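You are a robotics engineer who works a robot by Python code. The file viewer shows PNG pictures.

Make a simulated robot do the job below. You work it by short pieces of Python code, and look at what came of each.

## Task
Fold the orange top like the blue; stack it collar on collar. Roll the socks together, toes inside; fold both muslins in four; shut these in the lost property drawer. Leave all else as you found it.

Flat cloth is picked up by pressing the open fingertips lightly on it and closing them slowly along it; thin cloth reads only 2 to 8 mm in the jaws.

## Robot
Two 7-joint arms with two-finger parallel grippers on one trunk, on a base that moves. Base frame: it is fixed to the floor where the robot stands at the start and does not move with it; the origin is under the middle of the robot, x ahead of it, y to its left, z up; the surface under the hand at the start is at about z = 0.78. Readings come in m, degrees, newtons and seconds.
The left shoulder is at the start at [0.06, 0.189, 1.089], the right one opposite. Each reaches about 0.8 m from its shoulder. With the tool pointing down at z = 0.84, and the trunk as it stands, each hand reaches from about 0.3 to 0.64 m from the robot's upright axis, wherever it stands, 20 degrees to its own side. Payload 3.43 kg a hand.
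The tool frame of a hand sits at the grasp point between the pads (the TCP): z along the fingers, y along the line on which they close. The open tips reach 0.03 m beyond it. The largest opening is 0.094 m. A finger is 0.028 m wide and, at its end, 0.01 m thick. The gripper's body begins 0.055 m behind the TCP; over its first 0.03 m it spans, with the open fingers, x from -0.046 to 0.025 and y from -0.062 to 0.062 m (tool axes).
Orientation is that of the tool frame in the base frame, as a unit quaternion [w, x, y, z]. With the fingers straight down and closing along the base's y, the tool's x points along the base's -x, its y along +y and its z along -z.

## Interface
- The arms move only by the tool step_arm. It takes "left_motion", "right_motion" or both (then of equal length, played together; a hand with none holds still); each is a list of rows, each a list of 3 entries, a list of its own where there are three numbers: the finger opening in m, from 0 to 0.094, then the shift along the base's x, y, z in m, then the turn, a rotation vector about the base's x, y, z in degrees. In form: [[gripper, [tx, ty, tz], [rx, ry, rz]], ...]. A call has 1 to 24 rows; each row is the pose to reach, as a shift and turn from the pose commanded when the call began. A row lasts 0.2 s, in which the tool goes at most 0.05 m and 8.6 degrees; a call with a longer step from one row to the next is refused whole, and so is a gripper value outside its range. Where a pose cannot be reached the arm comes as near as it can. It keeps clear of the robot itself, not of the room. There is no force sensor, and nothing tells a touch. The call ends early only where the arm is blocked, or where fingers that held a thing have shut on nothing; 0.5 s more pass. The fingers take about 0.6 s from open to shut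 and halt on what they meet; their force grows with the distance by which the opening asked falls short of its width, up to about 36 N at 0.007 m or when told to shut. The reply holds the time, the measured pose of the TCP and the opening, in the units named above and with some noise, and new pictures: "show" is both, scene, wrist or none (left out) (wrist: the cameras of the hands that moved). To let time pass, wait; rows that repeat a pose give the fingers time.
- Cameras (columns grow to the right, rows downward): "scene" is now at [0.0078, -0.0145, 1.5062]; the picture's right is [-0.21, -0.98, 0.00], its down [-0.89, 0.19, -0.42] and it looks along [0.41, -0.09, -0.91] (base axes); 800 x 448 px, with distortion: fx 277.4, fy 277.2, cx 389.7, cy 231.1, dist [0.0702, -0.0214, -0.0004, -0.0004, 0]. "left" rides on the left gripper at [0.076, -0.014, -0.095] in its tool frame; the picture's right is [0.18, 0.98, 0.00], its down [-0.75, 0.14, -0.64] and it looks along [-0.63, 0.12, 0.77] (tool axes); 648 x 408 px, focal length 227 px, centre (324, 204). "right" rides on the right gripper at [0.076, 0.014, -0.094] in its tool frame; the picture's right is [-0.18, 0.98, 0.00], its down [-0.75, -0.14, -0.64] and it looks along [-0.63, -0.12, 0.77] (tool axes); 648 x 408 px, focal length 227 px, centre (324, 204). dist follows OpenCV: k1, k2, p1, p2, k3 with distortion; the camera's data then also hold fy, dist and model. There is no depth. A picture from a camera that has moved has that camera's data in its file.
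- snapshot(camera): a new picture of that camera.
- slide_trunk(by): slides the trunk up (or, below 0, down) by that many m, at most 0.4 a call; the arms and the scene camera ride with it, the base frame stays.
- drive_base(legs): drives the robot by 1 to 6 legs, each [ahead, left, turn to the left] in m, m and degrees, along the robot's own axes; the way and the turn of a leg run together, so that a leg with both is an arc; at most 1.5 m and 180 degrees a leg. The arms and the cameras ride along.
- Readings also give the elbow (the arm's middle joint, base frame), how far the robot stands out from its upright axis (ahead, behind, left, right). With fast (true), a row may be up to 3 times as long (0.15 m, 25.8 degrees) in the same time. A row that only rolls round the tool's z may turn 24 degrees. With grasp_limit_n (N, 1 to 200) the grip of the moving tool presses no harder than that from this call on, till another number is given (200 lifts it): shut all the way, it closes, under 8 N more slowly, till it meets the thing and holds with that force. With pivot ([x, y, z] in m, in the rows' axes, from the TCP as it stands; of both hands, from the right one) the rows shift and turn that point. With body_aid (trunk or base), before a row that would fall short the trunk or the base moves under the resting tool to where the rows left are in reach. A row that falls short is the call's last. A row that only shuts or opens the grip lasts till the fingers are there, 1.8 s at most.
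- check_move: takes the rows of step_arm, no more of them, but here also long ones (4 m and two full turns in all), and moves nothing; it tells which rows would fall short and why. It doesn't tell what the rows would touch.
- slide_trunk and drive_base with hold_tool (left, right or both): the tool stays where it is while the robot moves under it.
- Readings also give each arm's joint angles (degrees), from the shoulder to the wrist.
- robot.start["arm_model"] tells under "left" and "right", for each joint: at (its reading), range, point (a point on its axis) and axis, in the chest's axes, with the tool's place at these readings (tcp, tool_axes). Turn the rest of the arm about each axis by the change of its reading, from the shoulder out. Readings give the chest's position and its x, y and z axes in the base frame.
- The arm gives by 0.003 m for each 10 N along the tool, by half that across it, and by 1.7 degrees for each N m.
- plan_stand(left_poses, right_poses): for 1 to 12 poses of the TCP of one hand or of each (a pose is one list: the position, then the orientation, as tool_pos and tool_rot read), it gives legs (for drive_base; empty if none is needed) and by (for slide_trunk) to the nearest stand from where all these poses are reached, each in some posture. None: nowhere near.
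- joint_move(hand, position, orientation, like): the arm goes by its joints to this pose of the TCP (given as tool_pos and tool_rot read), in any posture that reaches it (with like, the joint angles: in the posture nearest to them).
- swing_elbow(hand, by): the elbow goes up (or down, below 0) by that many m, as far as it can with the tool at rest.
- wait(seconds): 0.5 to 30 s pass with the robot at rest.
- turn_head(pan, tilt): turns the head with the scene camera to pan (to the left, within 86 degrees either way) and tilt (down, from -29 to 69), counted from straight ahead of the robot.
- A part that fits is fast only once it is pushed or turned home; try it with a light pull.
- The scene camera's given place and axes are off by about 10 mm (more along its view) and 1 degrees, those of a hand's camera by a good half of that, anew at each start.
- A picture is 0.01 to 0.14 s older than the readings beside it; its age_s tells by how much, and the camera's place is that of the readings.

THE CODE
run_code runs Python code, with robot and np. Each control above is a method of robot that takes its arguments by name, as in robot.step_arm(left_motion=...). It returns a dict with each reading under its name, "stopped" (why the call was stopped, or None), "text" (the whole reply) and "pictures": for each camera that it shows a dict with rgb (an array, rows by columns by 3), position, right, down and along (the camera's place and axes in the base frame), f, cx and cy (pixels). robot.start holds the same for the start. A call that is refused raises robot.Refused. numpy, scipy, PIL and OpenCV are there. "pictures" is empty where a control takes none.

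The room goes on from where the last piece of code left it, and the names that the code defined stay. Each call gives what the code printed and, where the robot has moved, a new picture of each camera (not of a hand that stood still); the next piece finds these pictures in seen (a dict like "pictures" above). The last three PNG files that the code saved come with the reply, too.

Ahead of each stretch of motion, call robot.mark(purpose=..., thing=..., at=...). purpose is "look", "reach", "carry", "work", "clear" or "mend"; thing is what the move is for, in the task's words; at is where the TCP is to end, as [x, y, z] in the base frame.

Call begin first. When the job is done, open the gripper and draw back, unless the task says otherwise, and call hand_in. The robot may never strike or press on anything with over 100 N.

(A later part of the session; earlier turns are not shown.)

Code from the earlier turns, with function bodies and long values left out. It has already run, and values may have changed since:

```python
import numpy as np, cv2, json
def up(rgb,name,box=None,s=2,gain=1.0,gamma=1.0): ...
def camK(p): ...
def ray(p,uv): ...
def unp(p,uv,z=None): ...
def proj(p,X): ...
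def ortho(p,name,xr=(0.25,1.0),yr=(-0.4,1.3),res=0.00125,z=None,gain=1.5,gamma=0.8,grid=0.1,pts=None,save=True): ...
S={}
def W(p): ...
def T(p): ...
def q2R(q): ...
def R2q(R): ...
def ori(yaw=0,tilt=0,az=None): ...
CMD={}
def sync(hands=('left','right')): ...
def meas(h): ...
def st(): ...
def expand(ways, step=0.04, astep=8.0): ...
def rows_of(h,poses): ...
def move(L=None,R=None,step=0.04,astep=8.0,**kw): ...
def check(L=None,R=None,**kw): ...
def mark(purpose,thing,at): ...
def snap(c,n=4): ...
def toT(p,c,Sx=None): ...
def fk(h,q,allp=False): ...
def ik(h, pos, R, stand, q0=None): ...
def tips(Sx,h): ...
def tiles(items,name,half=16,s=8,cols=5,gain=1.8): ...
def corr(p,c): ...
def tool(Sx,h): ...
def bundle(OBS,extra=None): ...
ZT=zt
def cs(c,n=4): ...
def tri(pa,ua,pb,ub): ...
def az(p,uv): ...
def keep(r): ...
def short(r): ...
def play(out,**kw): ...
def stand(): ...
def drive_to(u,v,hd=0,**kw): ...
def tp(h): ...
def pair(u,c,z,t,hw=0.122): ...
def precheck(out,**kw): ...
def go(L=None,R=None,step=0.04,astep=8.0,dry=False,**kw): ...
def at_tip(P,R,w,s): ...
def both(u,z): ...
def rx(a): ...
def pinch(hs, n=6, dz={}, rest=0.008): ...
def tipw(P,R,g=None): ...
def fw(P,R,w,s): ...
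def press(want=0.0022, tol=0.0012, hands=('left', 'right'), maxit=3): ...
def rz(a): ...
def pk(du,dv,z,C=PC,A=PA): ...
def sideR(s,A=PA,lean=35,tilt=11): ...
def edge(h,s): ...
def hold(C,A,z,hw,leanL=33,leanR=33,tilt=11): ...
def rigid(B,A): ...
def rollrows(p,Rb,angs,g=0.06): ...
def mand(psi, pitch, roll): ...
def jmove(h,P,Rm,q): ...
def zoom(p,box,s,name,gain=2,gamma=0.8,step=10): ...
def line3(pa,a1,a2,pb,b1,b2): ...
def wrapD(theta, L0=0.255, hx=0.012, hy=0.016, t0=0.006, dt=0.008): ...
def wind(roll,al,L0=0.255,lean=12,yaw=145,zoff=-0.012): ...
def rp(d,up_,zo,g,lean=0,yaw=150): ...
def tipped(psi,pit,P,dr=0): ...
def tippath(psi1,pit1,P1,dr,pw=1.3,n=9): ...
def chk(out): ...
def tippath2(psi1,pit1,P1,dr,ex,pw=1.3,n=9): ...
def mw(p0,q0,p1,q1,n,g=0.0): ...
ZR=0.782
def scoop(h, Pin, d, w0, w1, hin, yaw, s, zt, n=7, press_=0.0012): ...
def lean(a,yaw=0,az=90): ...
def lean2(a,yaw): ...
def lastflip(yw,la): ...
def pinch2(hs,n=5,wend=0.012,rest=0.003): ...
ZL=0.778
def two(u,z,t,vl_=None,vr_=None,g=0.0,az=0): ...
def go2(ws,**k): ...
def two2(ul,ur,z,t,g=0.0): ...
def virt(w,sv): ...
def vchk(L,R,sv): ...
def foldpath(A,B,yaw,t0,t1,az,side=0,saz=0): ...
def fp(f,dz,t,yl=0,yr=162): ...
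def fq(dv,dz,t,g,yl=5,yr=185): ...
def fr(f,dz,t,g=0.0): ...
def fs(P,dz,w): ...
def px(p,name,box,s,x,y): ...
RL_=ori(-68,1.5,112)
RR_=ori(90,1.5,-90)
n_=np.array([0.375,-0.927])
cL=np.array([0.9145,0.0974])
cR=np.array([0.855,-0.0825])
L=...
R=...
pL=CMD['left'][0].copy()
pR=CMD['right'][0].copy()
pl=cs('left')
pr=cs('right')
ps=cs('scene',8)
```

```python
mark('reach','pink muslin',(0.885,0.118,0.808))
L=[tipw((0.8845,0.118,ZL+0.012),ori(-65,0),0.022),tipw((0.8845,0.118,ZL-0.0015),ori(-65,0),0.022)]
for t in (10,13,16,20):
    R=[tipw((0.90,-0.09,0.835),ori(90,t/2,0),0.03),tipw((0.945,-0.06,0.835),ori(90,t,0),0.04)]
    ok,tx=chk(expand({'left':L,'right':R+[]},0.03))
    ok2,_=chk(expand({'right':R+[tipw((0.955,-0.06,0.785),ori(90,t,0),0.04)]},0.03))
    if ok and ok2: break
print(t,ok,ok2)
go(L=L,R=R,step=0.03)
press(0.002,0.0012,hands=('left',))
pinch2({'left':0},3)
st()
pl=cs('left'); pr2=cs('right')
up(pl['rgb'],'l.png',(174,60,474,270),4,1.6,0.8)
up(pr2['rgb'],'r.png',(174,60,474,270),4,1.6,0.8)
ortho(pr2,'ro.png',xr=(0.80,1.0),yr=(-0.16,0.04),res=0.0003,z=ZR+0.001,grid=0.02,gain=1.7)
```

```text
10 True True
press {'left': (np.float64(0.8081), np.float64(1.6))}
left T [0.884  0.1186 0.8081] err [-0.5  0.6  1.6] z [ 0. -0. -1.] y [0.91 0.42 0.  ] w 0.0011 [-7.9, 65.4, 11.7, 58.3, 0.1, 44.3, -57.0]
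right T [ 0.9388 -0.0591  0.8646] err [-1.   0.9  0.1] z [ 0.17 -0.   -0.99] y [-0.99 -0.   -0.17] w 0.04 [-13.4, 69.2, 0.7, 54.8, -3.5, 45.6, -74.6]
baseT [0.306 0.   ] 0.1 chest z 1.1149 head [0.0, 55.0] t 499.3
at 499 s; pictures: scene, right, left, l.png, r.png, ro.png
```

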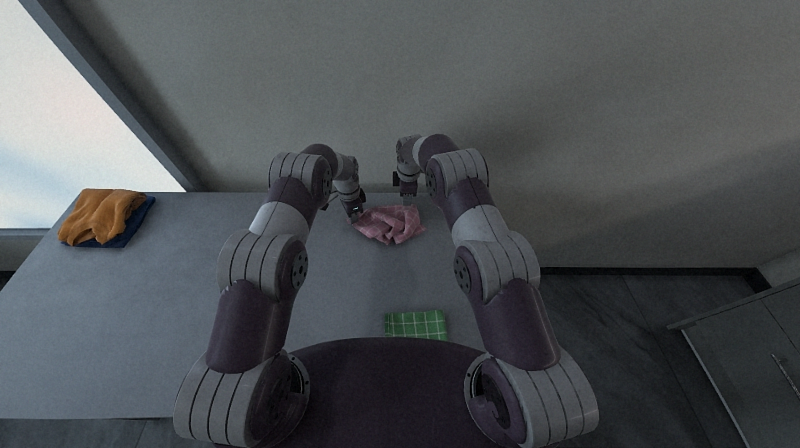

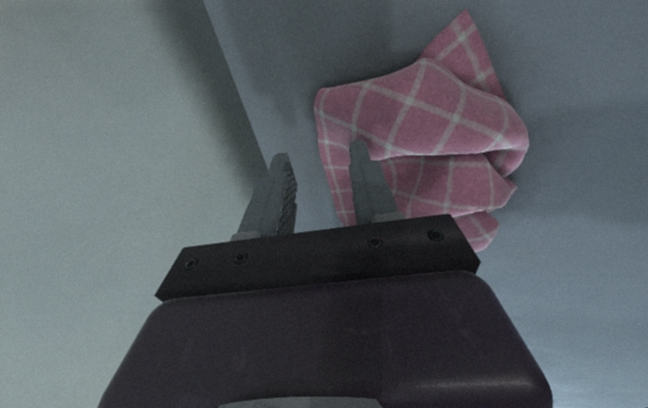

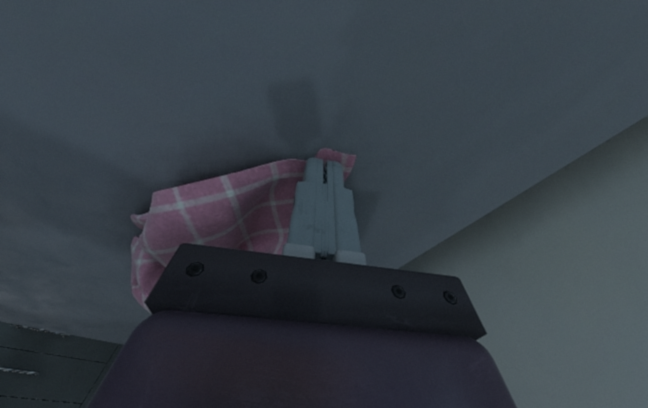

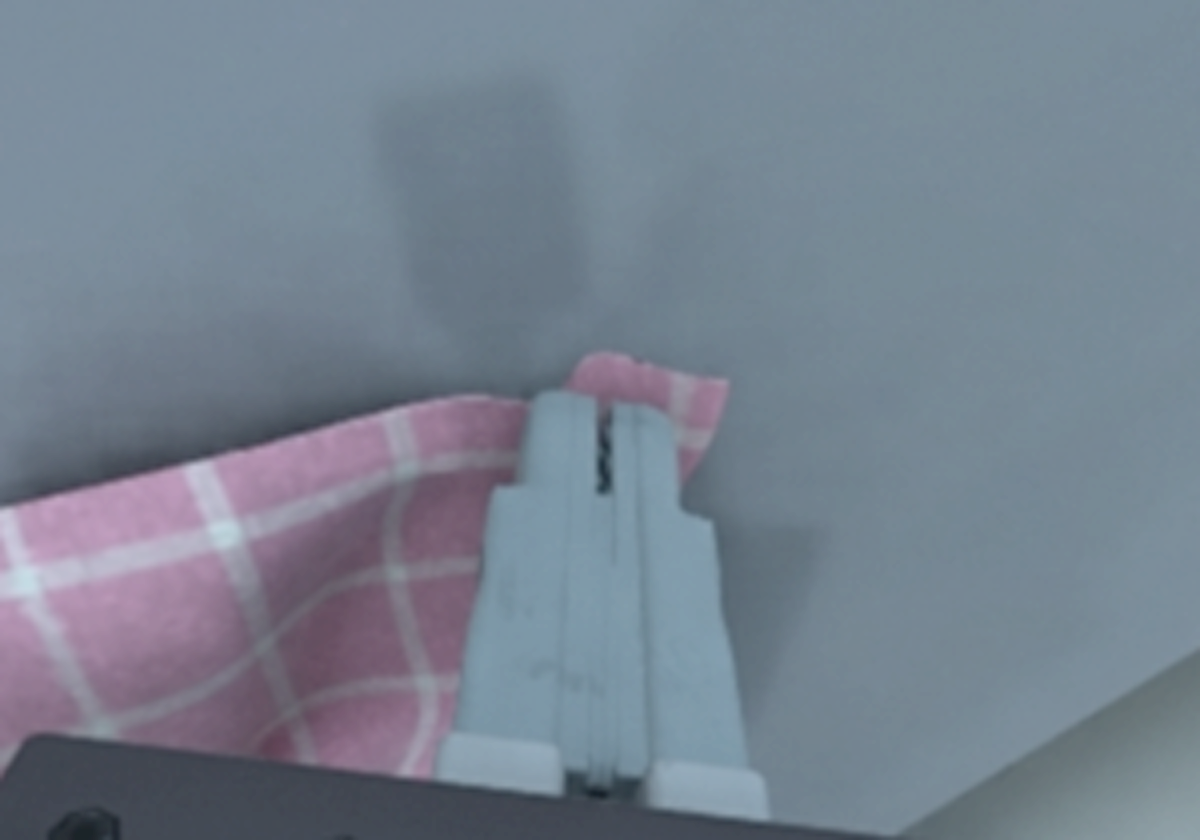

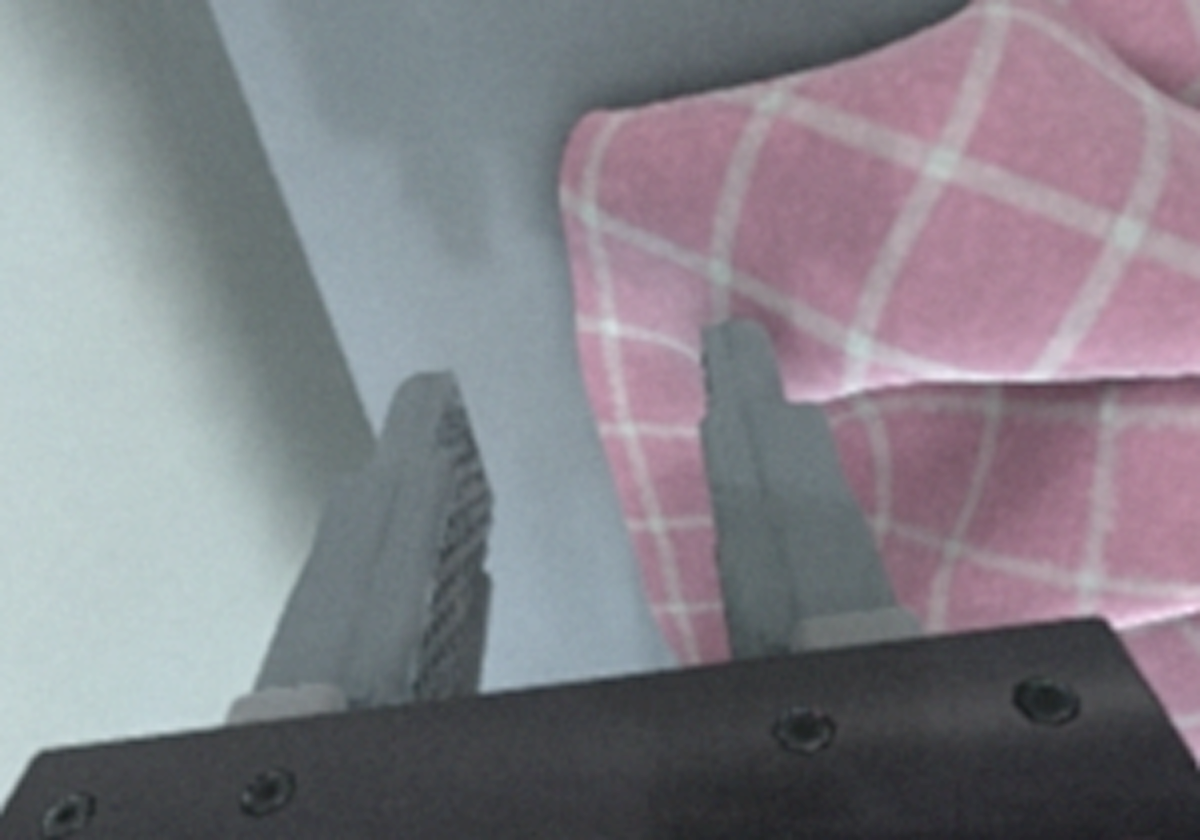

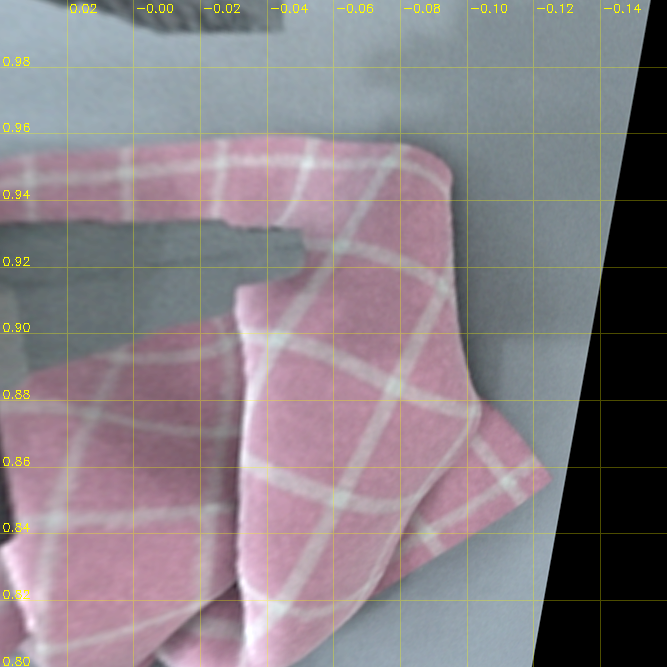

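```python
for t in (0,2,4,6):
    R=[tipw((0.942,-0.058,0.80),ori(90,t+1,0),0.024),tipw((0.942,-0.058,0.78),ori(90,t,0),0.024)]
    print(t,chk(expand({'right':R},0.02)))
```

```text
0 (False, 'right hand would fall short: row 2, 3, 4 (row 2: joint 6 at its end (1 is at the shoulder); short by 0.015 m and 4.0 degrees; no clear posture reaches the last pose from here; it does with the base 0.1 m ahead and 0.0 to the left; it does with the tool turned by [-1.0, -15.0, 0.0] degrees about the base axes; with body_aid the robot looks for a place from which the rows are in reach)')
2 (False, 'right hand would fall short: row 2, 3 (row 2: joint 6 at its end (1 is at the shoulder); short by 0.009 m and 2.0 degrees; no clear posture reaches the last pose from here; it does with the base 0.1 m ahead and 0.0 to the left; it does with the tool turned by [-1.0, -15.0, 0.0] degrees about the base axes; with body_aid the robot looks for a place from which the rows are in reach)')
4 (False, 'right hand would fall short: row 3 (row 3: joint 6 at its end (1 is at the shoulder); short by 0.006 m and 0.0 degrees; no clear posture reaches the last pose from here; it does with the base 0.1 m ahead and 0.0 to the left; it does with the tool turned by [-1.0, -15.0, 0.0] degrees about the base axes; with body_aid the robot looks for a place from which the rows are in reach)')
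6 (True, 'every row is in reach')
at 499 s; pictures: scene
```

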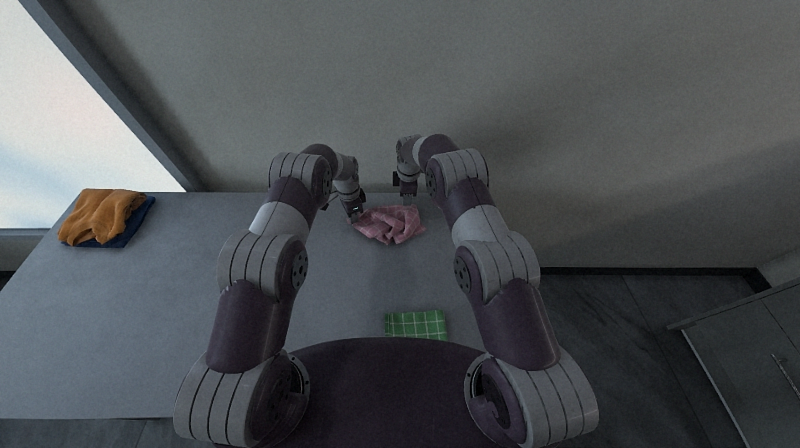

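```python
mark('reach','pink muslin',(0.948,-0.052,0.812))
Rg=ori(10,7,10)
R=[tipw((0.95,-0.053,0.81),ori(10,9,10),0.024),tipw((0.951,-0.052,0.7825),Rg,0.022)]
go(R=R,step=0.02)
press(0.002,0.0012,hands=('right',))
pinch2({'right':0},3)
st()
pr2=cs('right')
up(pr2['rgb'],'r.png',(174,60,474,270),4,1.6,0.8)
```

```text
press {'right': (np.float64(0.8157), np.float64(3.4))}
left T [0.8836 0.1187 0.8082] err [-0.9  0.7  1.7] z [ 0.01 -0.   -1.  ] y [0.91 0.42 0.  ] w 0.0011 [-7.9, 65.5, 11.7, 58.2, 0.1, 44.3, -57.0]
right T [ 0.9476 -0.0518  0.8157] err [0.2 0.8 3.4] z [ 0.12  0.02 -0.99] y [-0.17  0.99 -0.01] w 0.003 [-13.3, 83.3, -2.6, 39.2, -0.9, 52.9, 3.9]
baseT [0.306 0.   ] 0.1 chest z 1.1148 head [0.0, 55.0] t 509.0
at 509 s; pictures: scene, right, r.png
```

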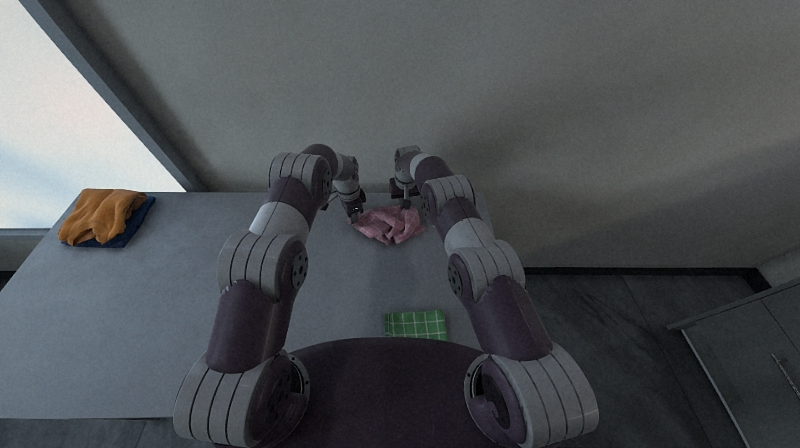

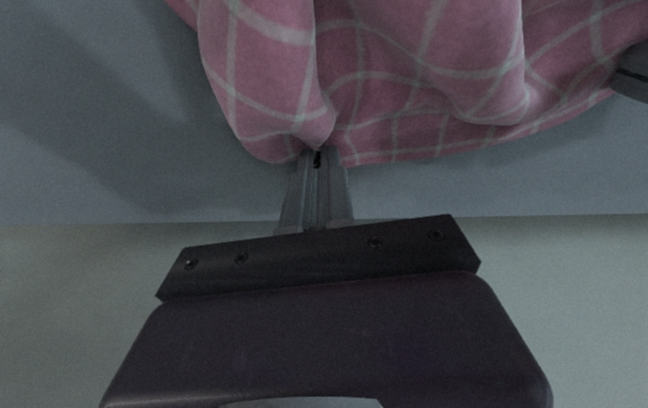

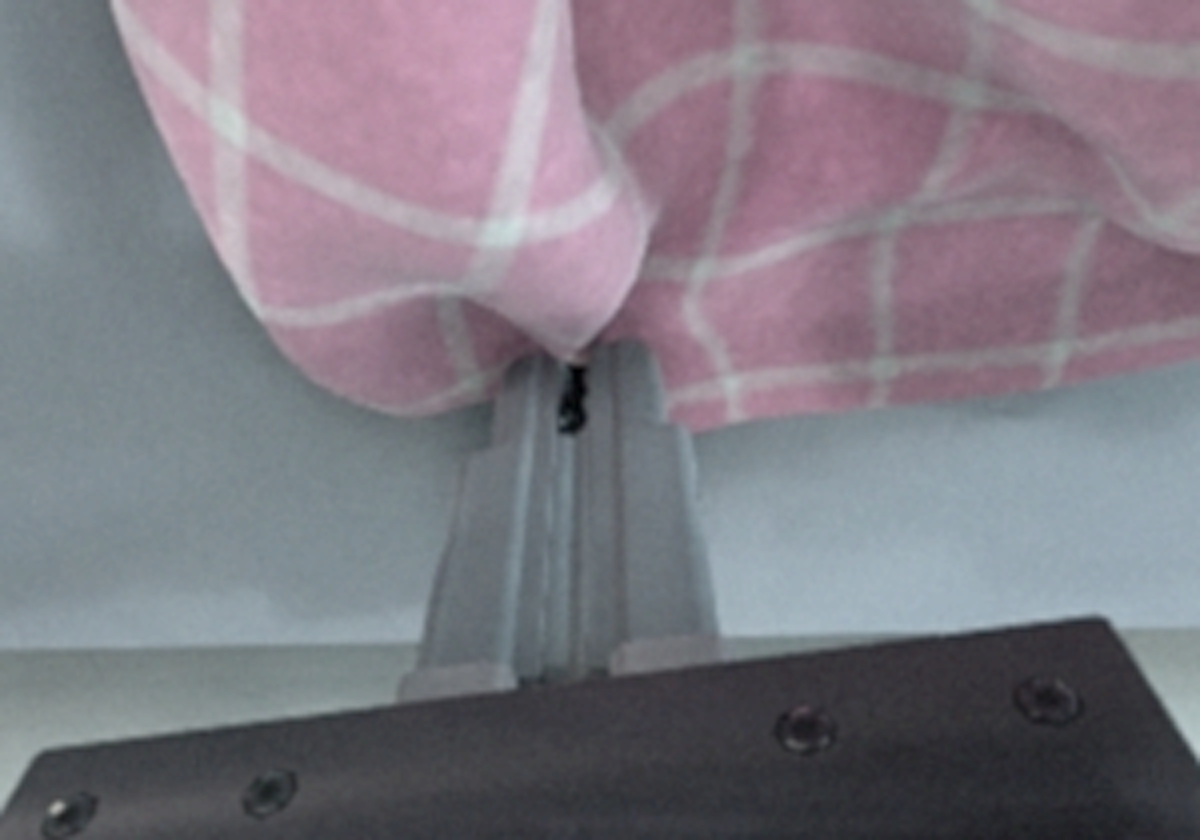

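```python
mark('work','pink muslin',(0.75,0.10,1.15))
L=[tipw((0.885,0.118,0.81),ori(-68,4,0),0.0),tipw((0.87,0.118,0.92),ori(-80,12,0),0.0),tipw((0.82,0.118,1.03),ori(-90,18,0),0.0),tipw((0.78,0.118,1.12),ori(-90,22,0),0.0)]
R=[tipw((0.945,-0.053,0.815),ori(10,11,10),0.0),tipw((0.90,-0.06,0.925),ori(10,14,5),0.0),tipw((0.83,-0.065,1.035),ori(10,18,0),0.0),tipw((0.78,-0.067,1.124),ori(10,22,0),0.0)]
go(L=L,R=R,step=0.035)
st()
ps=cs('scene',6); pr2=cs('right')
up(ps['rgb'],'s.png',(280,150,500,330),5,1.8,0.8)
up(pr2['rgb'],'r.png',(0,0,648,408),2,1.6,0.8)
```

```text
STOPPED: stopped in row 4 (right hand): the held thing left the tool; the commanded pose is now the measured one
NOTE stopped in row 4 (right hand) : the held thing left the tool; the commanded pose is now the measured one
Traceback (most recent call last):
  File "code176", line 4, in <module>
    go(L=L,R=R,step=0.035)
    ~~^^^^^^^^^^^^^^^^^^^^
  File "code23", line 17, in go
    return play(out,**kw)
  File "code15", line 18, in play
    sync(out.keys()); raise RuntimeError('call ended short')
                      ^^^^^^^^^^^^^^^^^^^^^^^^^^^^^^^^^^^^^^
RuntimeError: call ended short
at 510 s; pictures: scene, right, left
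```

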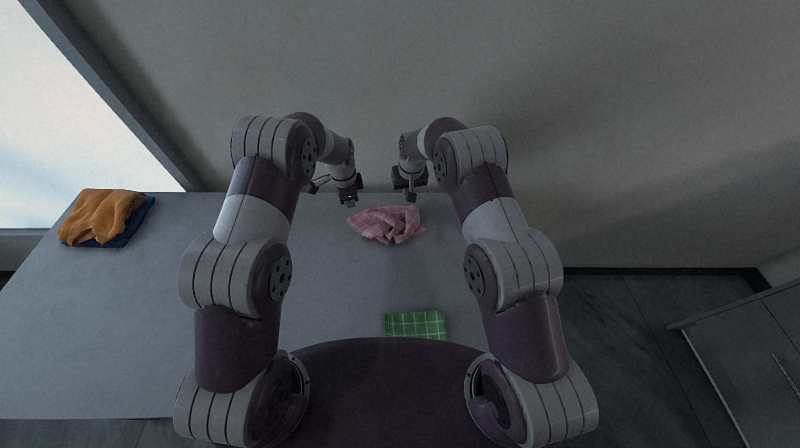

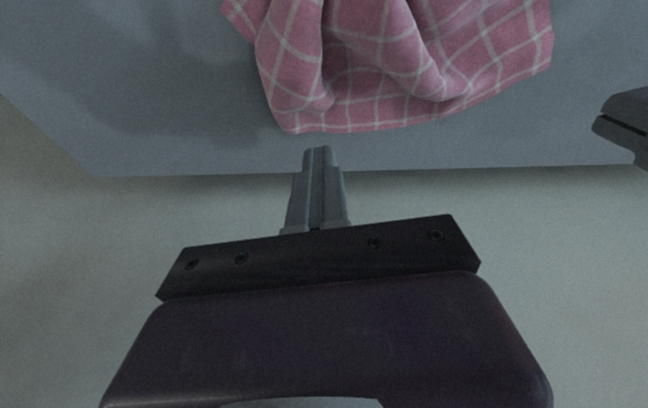

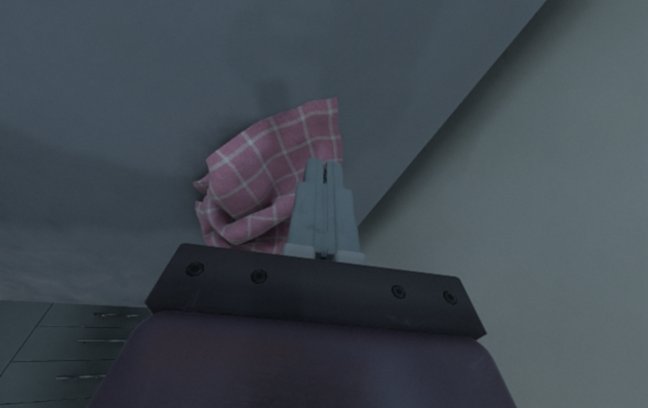

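```python
st()
pl=cs('left'); pr2=cs('right')
ortho(pl,'lo.png',xr=(0.76,0.98),yr=(0.0,0.2),res=0.0003,z=ZL+0.001,grid=0.02,gain=1.7)
ortho(pr2,'ro.png',xr=(0.80,1.0),yr=(-0.14,0.16),res=0.0003,z=ZR+0.001,grid=0.02,gain=1.7)
```

```text
left T [0.8717 0.1185 0.9011] err [0. 0. 0.] z [ 0.15  0.   -0.99] y [0.95 0.26 0.15] w 0.0008 [-8.8, 44.2, 16.5, 75.2, -2.7, 35.5, -63.8]
right T [ 0.9134 -0.0574  0.9049] err [0. 0. 0.] z [ 0.22  0.03 -0.98] y [-0.17  0.99 -0.01] w 0.0 [-13.8, 54.3, 7.5, 67.6, -2.3, 37.9, 5.6]
baseT [0.306 0.   ] 0.1 chest z 1.1147 head [0.0, 55.0] t 510.3
at 510 s; pictures: lo.png, ro.png
```

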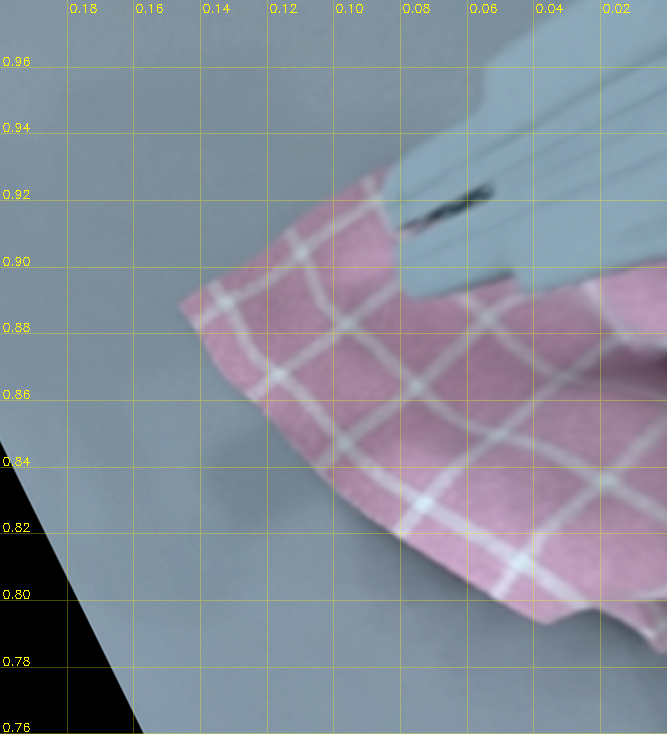

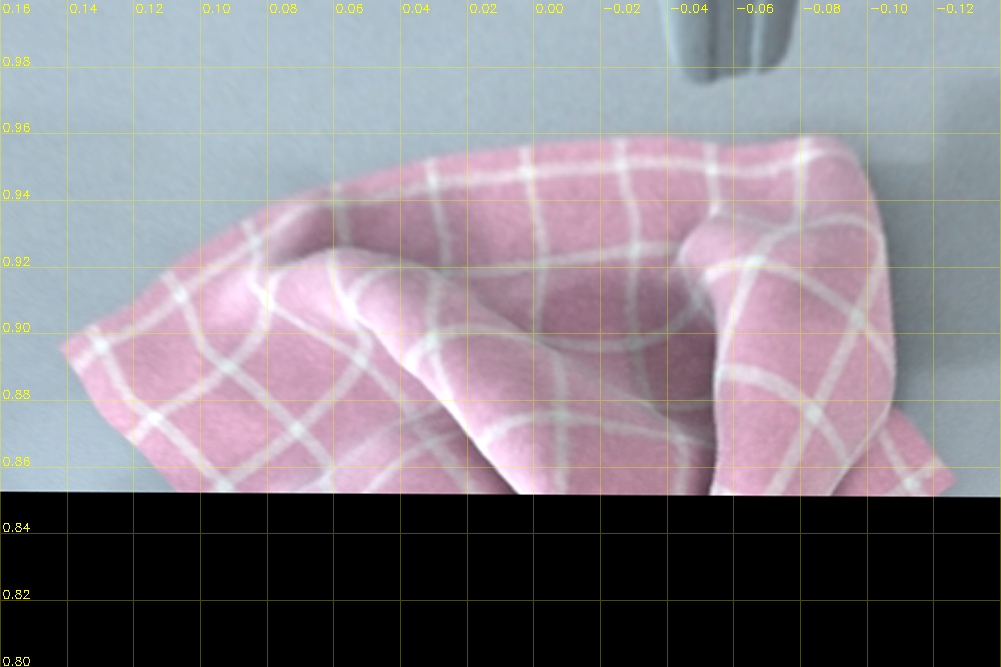

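```python
mark('mend','pink muslin',(0.879,0.118,0.808))
r=keep(robot.drive_base(legs=[[0.035,0.0,0.0]])); sync()
L=[tipw((0.882,0.118,ZL+0.05),ori(-62,2,0),0.03),tipw((0.8793,0.1178,ZL+0.015),ori(-59,0),0.03),tipw((0.8793,0.1178,ZL-0.002),ori(-59,0),0.03)]
R=[tipw((0.938,-0.07,ZR+0.05),ori(85,6,0),0.03),tipw((0.937,-0.072,ZR+0.018),ori(88,2,0),0.03),tipw((0.937,-0.072,ZR-0.0005),ori(88,0,0),0.03)]
go(L=L,R=R,step=0.025)
press(0.0025,0.0012)
st()
pl=cs('left'); pr2=cs('right')
up(pl['rgb'],'l.png',(174,60,474,270),4,1.6,0.8)
up(pr2['rgb'],'r.png',(174,60,474,270),4,1.6,0.8)
```

```text
press {'left': (np.float64(0.8083), np.float64(2.3)), 'right': (np.float64(0.8143), np.float64(2.8))}
left T [0.8796 0.1171 0.8083] err [ 0.3 -0.7  2.3] z [ 0.  0. -1.] y [0.86 0.51 0.  ] w 0.03 [-8.9, 56.8, 17.9, 68.6, -0.4, 36.5, -49.8]
right T [ 0.9371 -0.0723  0.8143] err [ 0.1 -0.3  2.8] z [ 0. -0. -1.] y [-1.    0.03 -0.  ] w 0.03 [-12.1, 73.4, 4.1, 50.9, -0.1, 51.4, -76.0]
baseT [0.339 0.001] 0.0 chest z 1.1151 head [0.0, 55.0] t 514.9
at 515 s; pictures: scene, right, left, l.png, r.png
```

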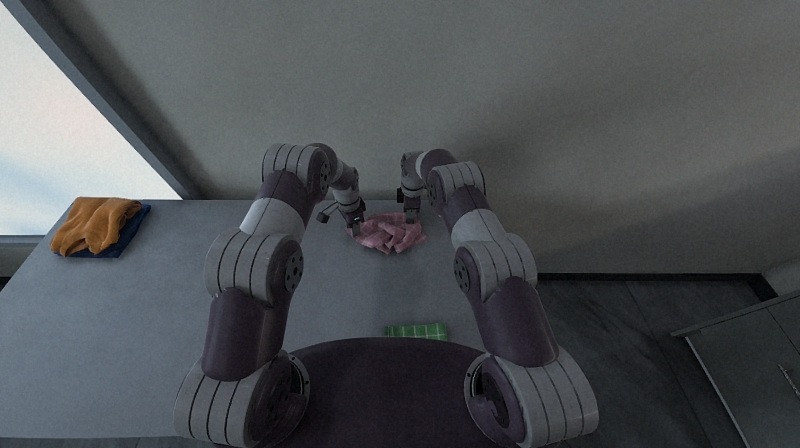

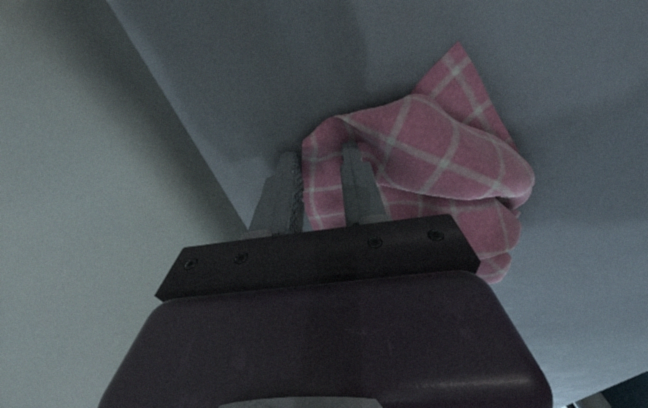

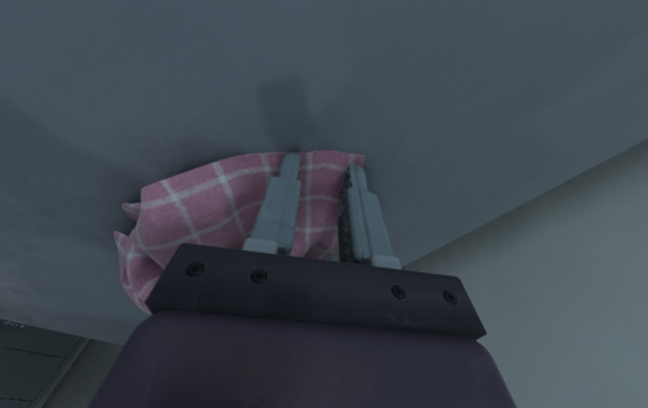

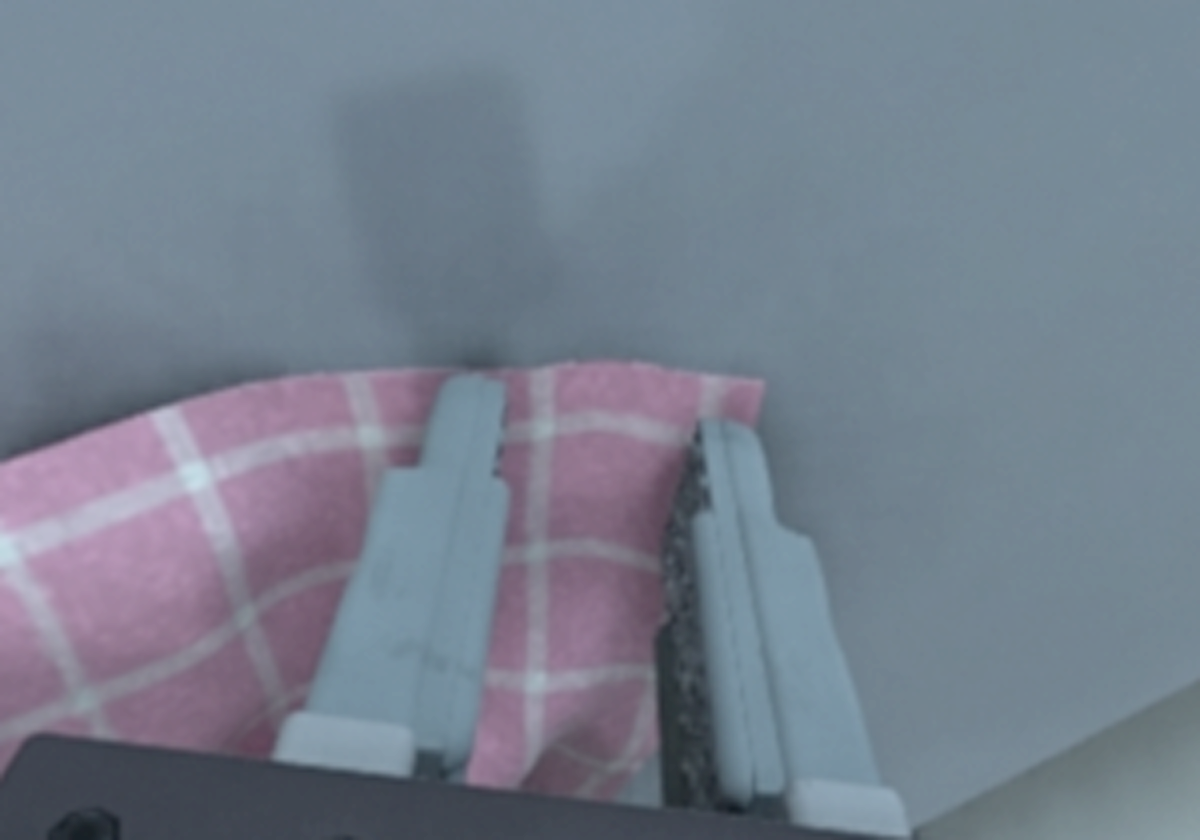

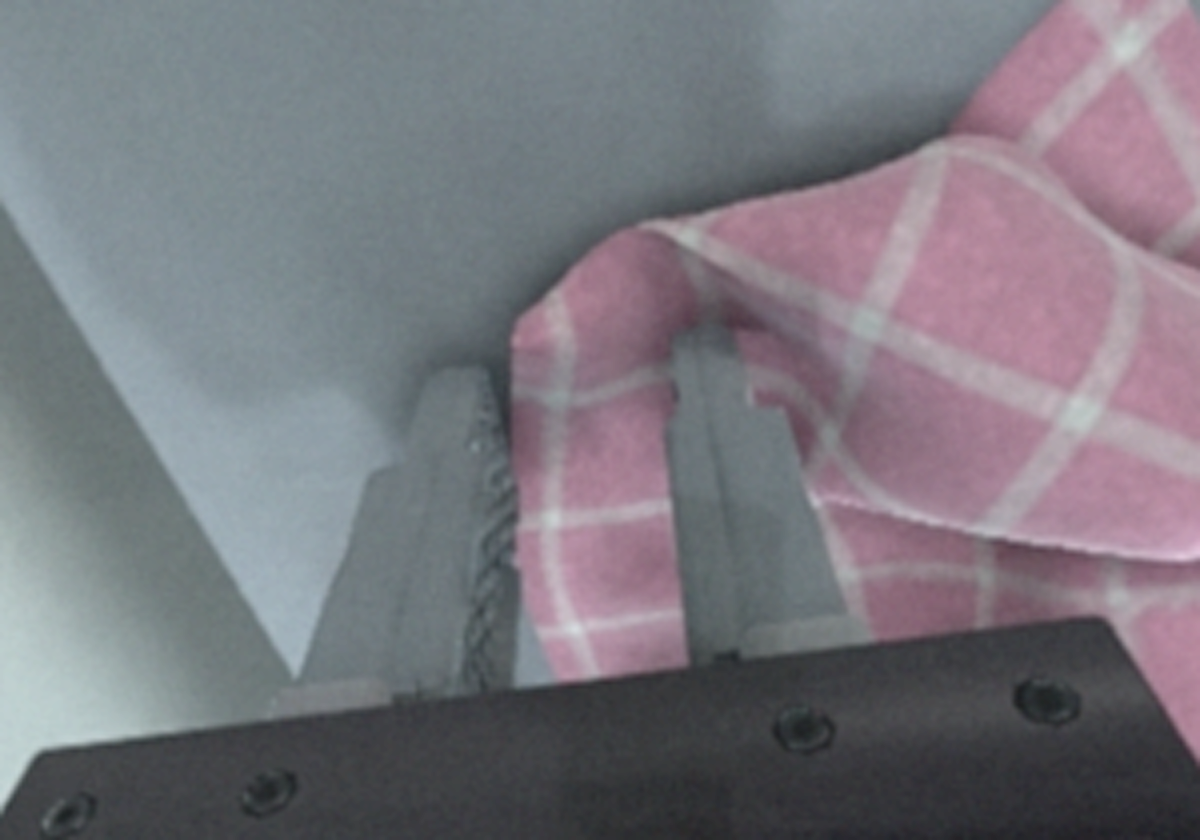

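```python
pinch2({'left':0,'right':1},6)
print(S['left_width'],S['right_width'])
pl=cs('left'); pr2=cs('right')
up(pl['rgb'],'l.png',(224,90,424,230),5,1.6,0.8)
up(pr2['rgb'],'r.png',(224,90,424,230),5,1.6,0.8)
```

```text
0.0024 0.0024
at 517 s; pictures: scene, right, left, l.png, r.png
```

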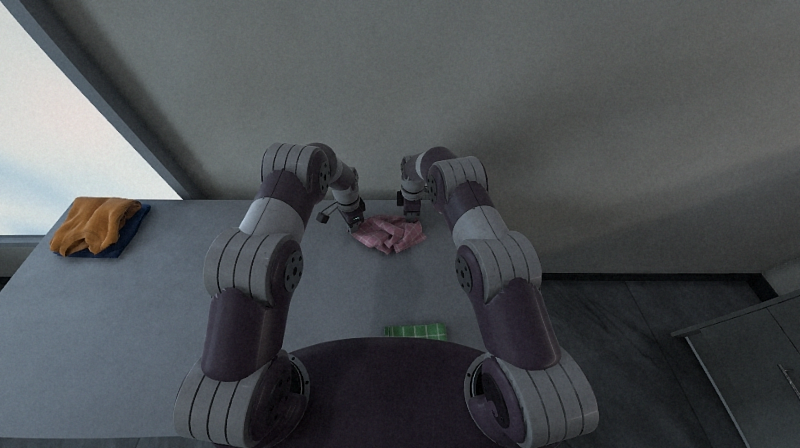

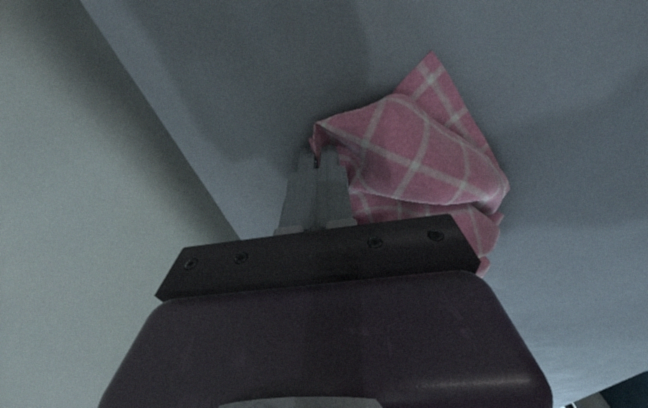

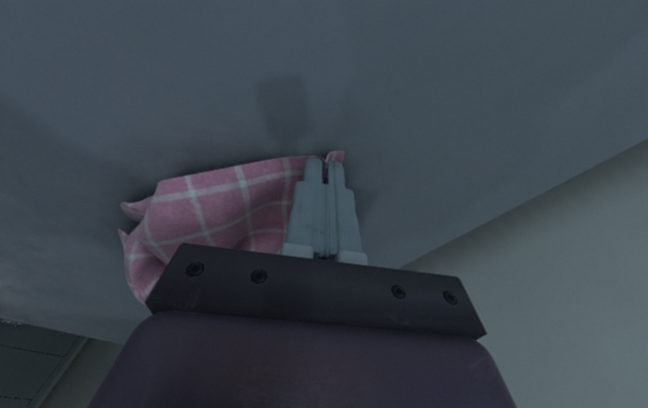

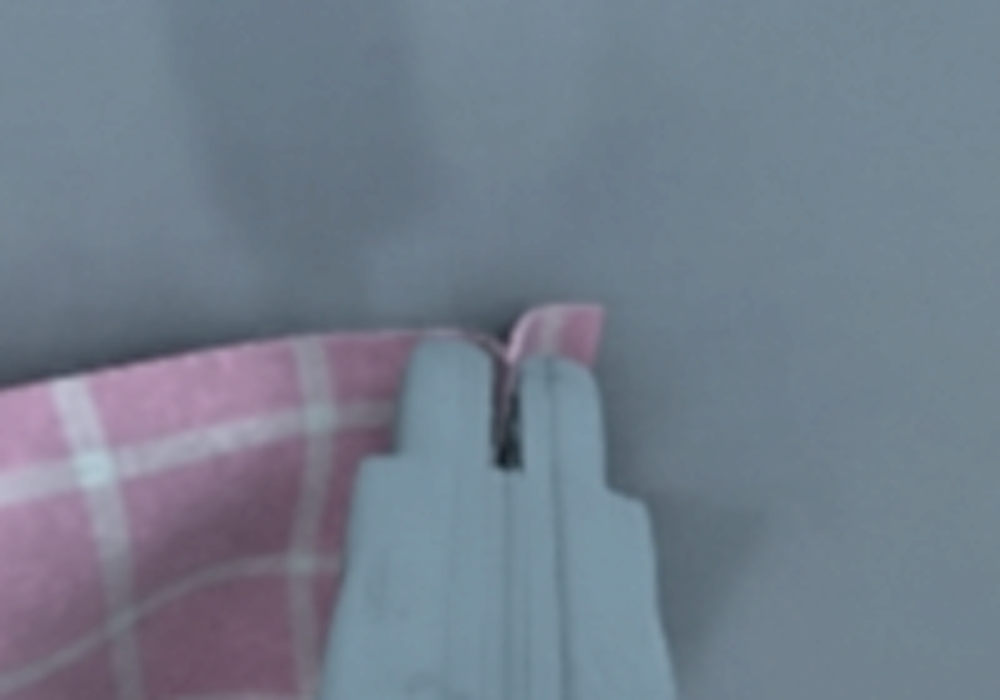

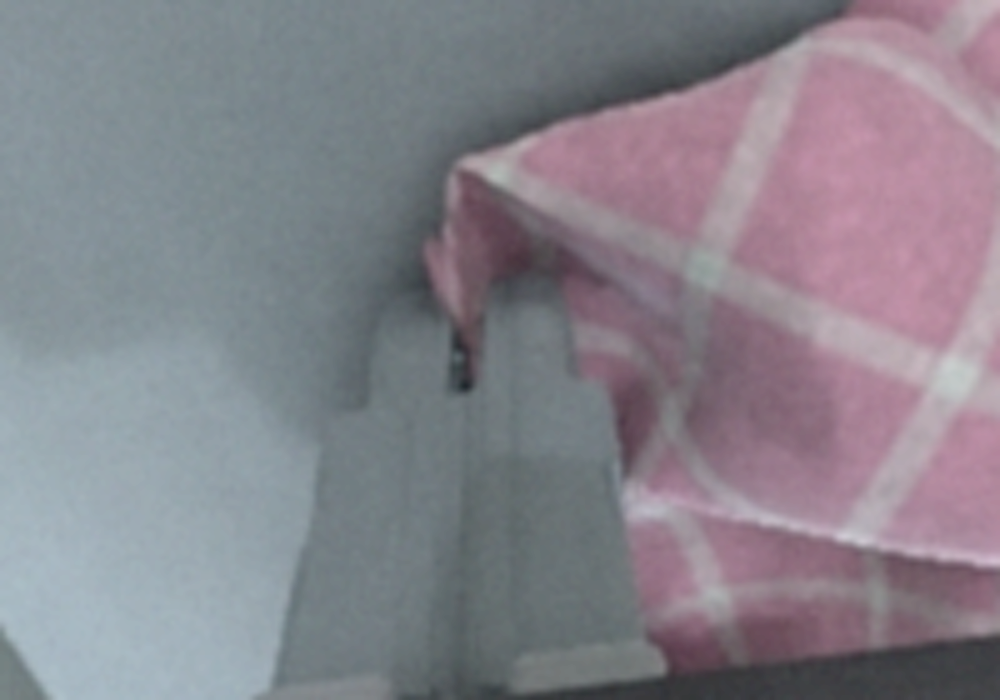

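```python
mark('work','pink muslin',(0.80,0.12,1.15))
L=[tipw((0.88,0.118,0.80),ori(-62,2,0),0.0),tipw((0.875,0.12,0.92),ori(-80,10,0),0.0),tipw((0.84,0.124,1.03),ori(-90,17,0),0.0),tipw((0.80,0.126,1.12),ori(-90,22,0),0.0)]
R=[tipw((0.922,-0.072,0.805),ori(88,4,0),0.0),tipw((0.895,-0.074,0.925),ori(90,12,0),0.0),tipw((0.845,-0.076,1.035),ori(90,17,0),0.0),tipw((0.80,-0.076,1.124),ori(90,22,0),0.0)]
go(L=L,R=R,step=[0.015,0.03,0.035,0.035])
st()
ps=cs('scene',6); pr2=cs('right'); pl=cs('left')
up(ps['rgb'],'s.png',(280,150,500,330),5,1.8,0.8)
up(pr2['rgb'],'r.png',(124,30,524,290),3,1.6,0.8)
```

```text
left T [0.7888 0.1265 1.1471] err [ 0.   0.5 -0.7] z [ 0.38 -0.   -0.93] y [ 0.93 -0.    0.38] w 0.0024 [-11.7, -2.2, 13.4, 104.3, -6.4, 42.9, -74.6]
right T [ 0.7881 -0.0762  1.1514] err [-0.7 -0.2 -0.4] z [ 0.37  0.   -0.93] y [-0.93  0.   -0.37] w 0.0024 [-19.4, 1.8, 9.1, 103.7, -9.7, 44.9, -65.1]
baseT [0.339 0.001] 0.0 chest z 1.1148 head [0.0, 55.0] t 520.7
at 522 s; pictures: scene, right, left, s.png, r.png
```

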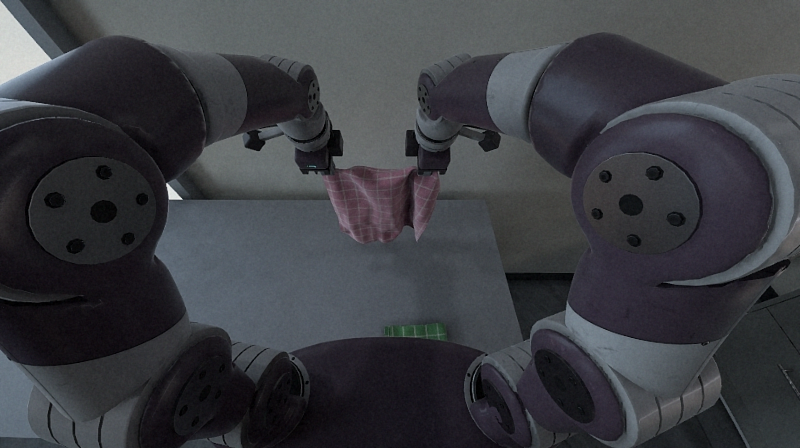

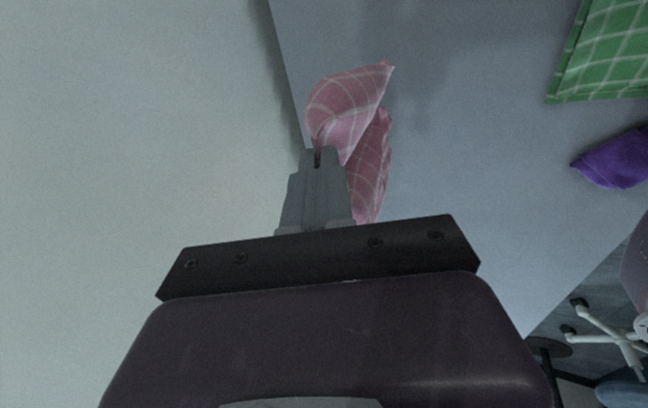

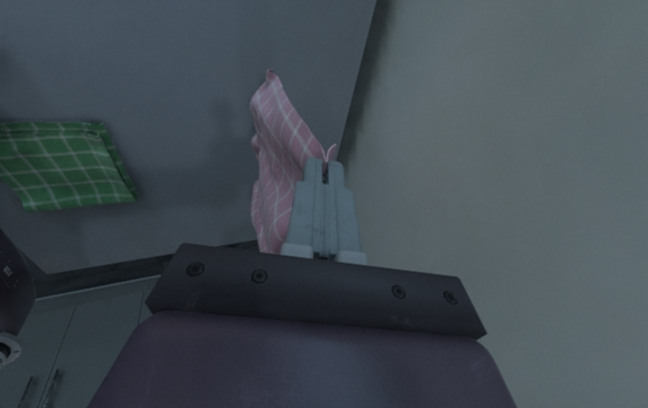

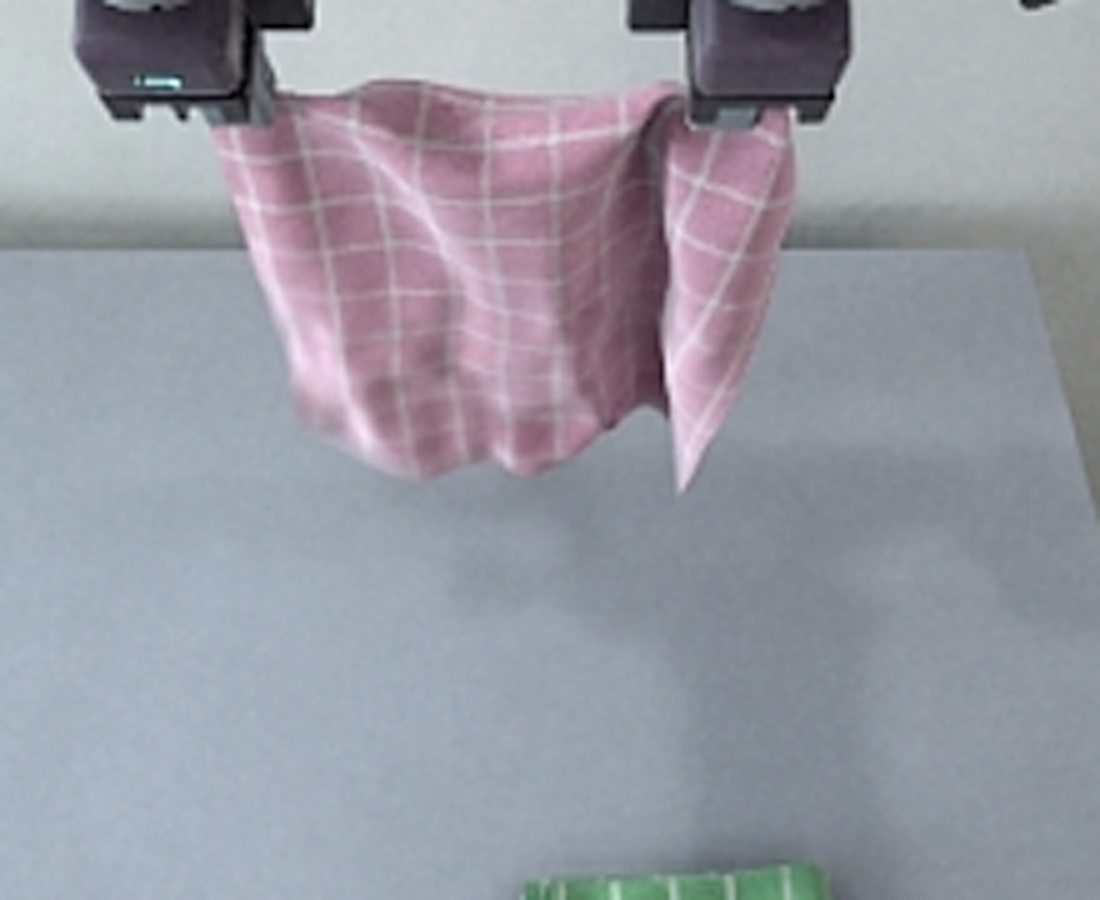

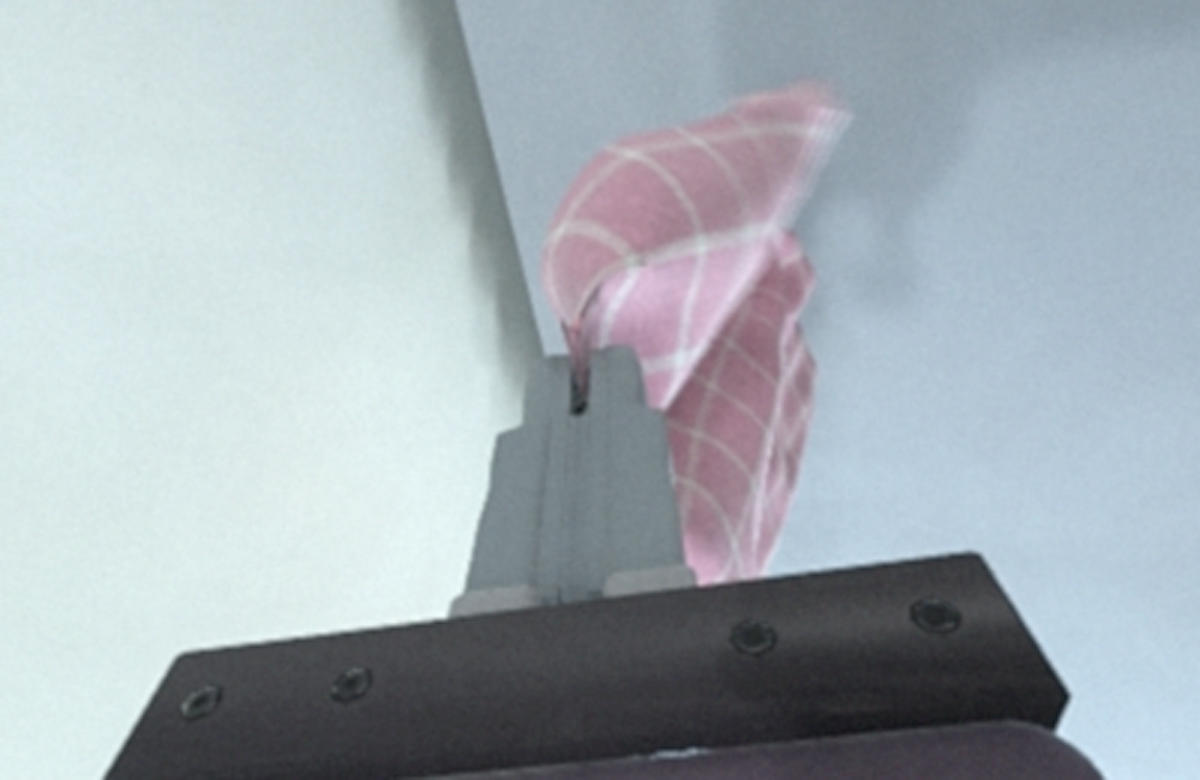

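```python
mark('carry','pink muslin',(0.57,0.50,1.15))
drive_to(0.115,0.38)
st()
vl=CMD['left'][0][1]; vr=CMD['right'][0][1]; print(vl,vr)
for t0 in (28,33,38):
    ws=[two(0.68,1.125,t0-4),two(0.735,1.11,t0),two(0.72,1.06,t0),two(0.66,1.0,t0-6),two(0.56,0.91,16),two(0.47,0.83,8),two(0.43,0.795,4)]
    ok,tx=chk(expand({'left':[w[0] for w in ws],'right':[w[1] for w in ws]},0.03))
    print(t0,ok,tx[:200])
ps=cs('scene',6)
up(ps['rgb'],'s.png',(280,150,500,330),5,1.8,0.8)
```

```text
left T [0.5669 0.5101 1.1468] err [0. 0. 0.] z [ 0.38 -0.   -0.93] y [ 0.93 -0.01  0.38] w 0.0024 [-11.7, -2.2, 13.4, 104.3, -6.3, 43.0, -74.6]
right T [0.5655 0.3079 1.151 ] err [0. 0. 0.] z [ 0.37  0.01 -0.93] y [-0.93  0.   -0.37] w 0.0024 [-19.4, 1.8, 9.0, 103.7, -9.8, 44.9, -65.0]
baseT [0.115 0.392] 0.2 chest z 1.1147 head [0.0, 55.0] t 524.4
0.5100670960079599 0.3078694331474666
28 True every row is in reach
33 True every row is in reach
38 True every row is in reach
at 525 s; pictures: scene, right, left, s.png
```

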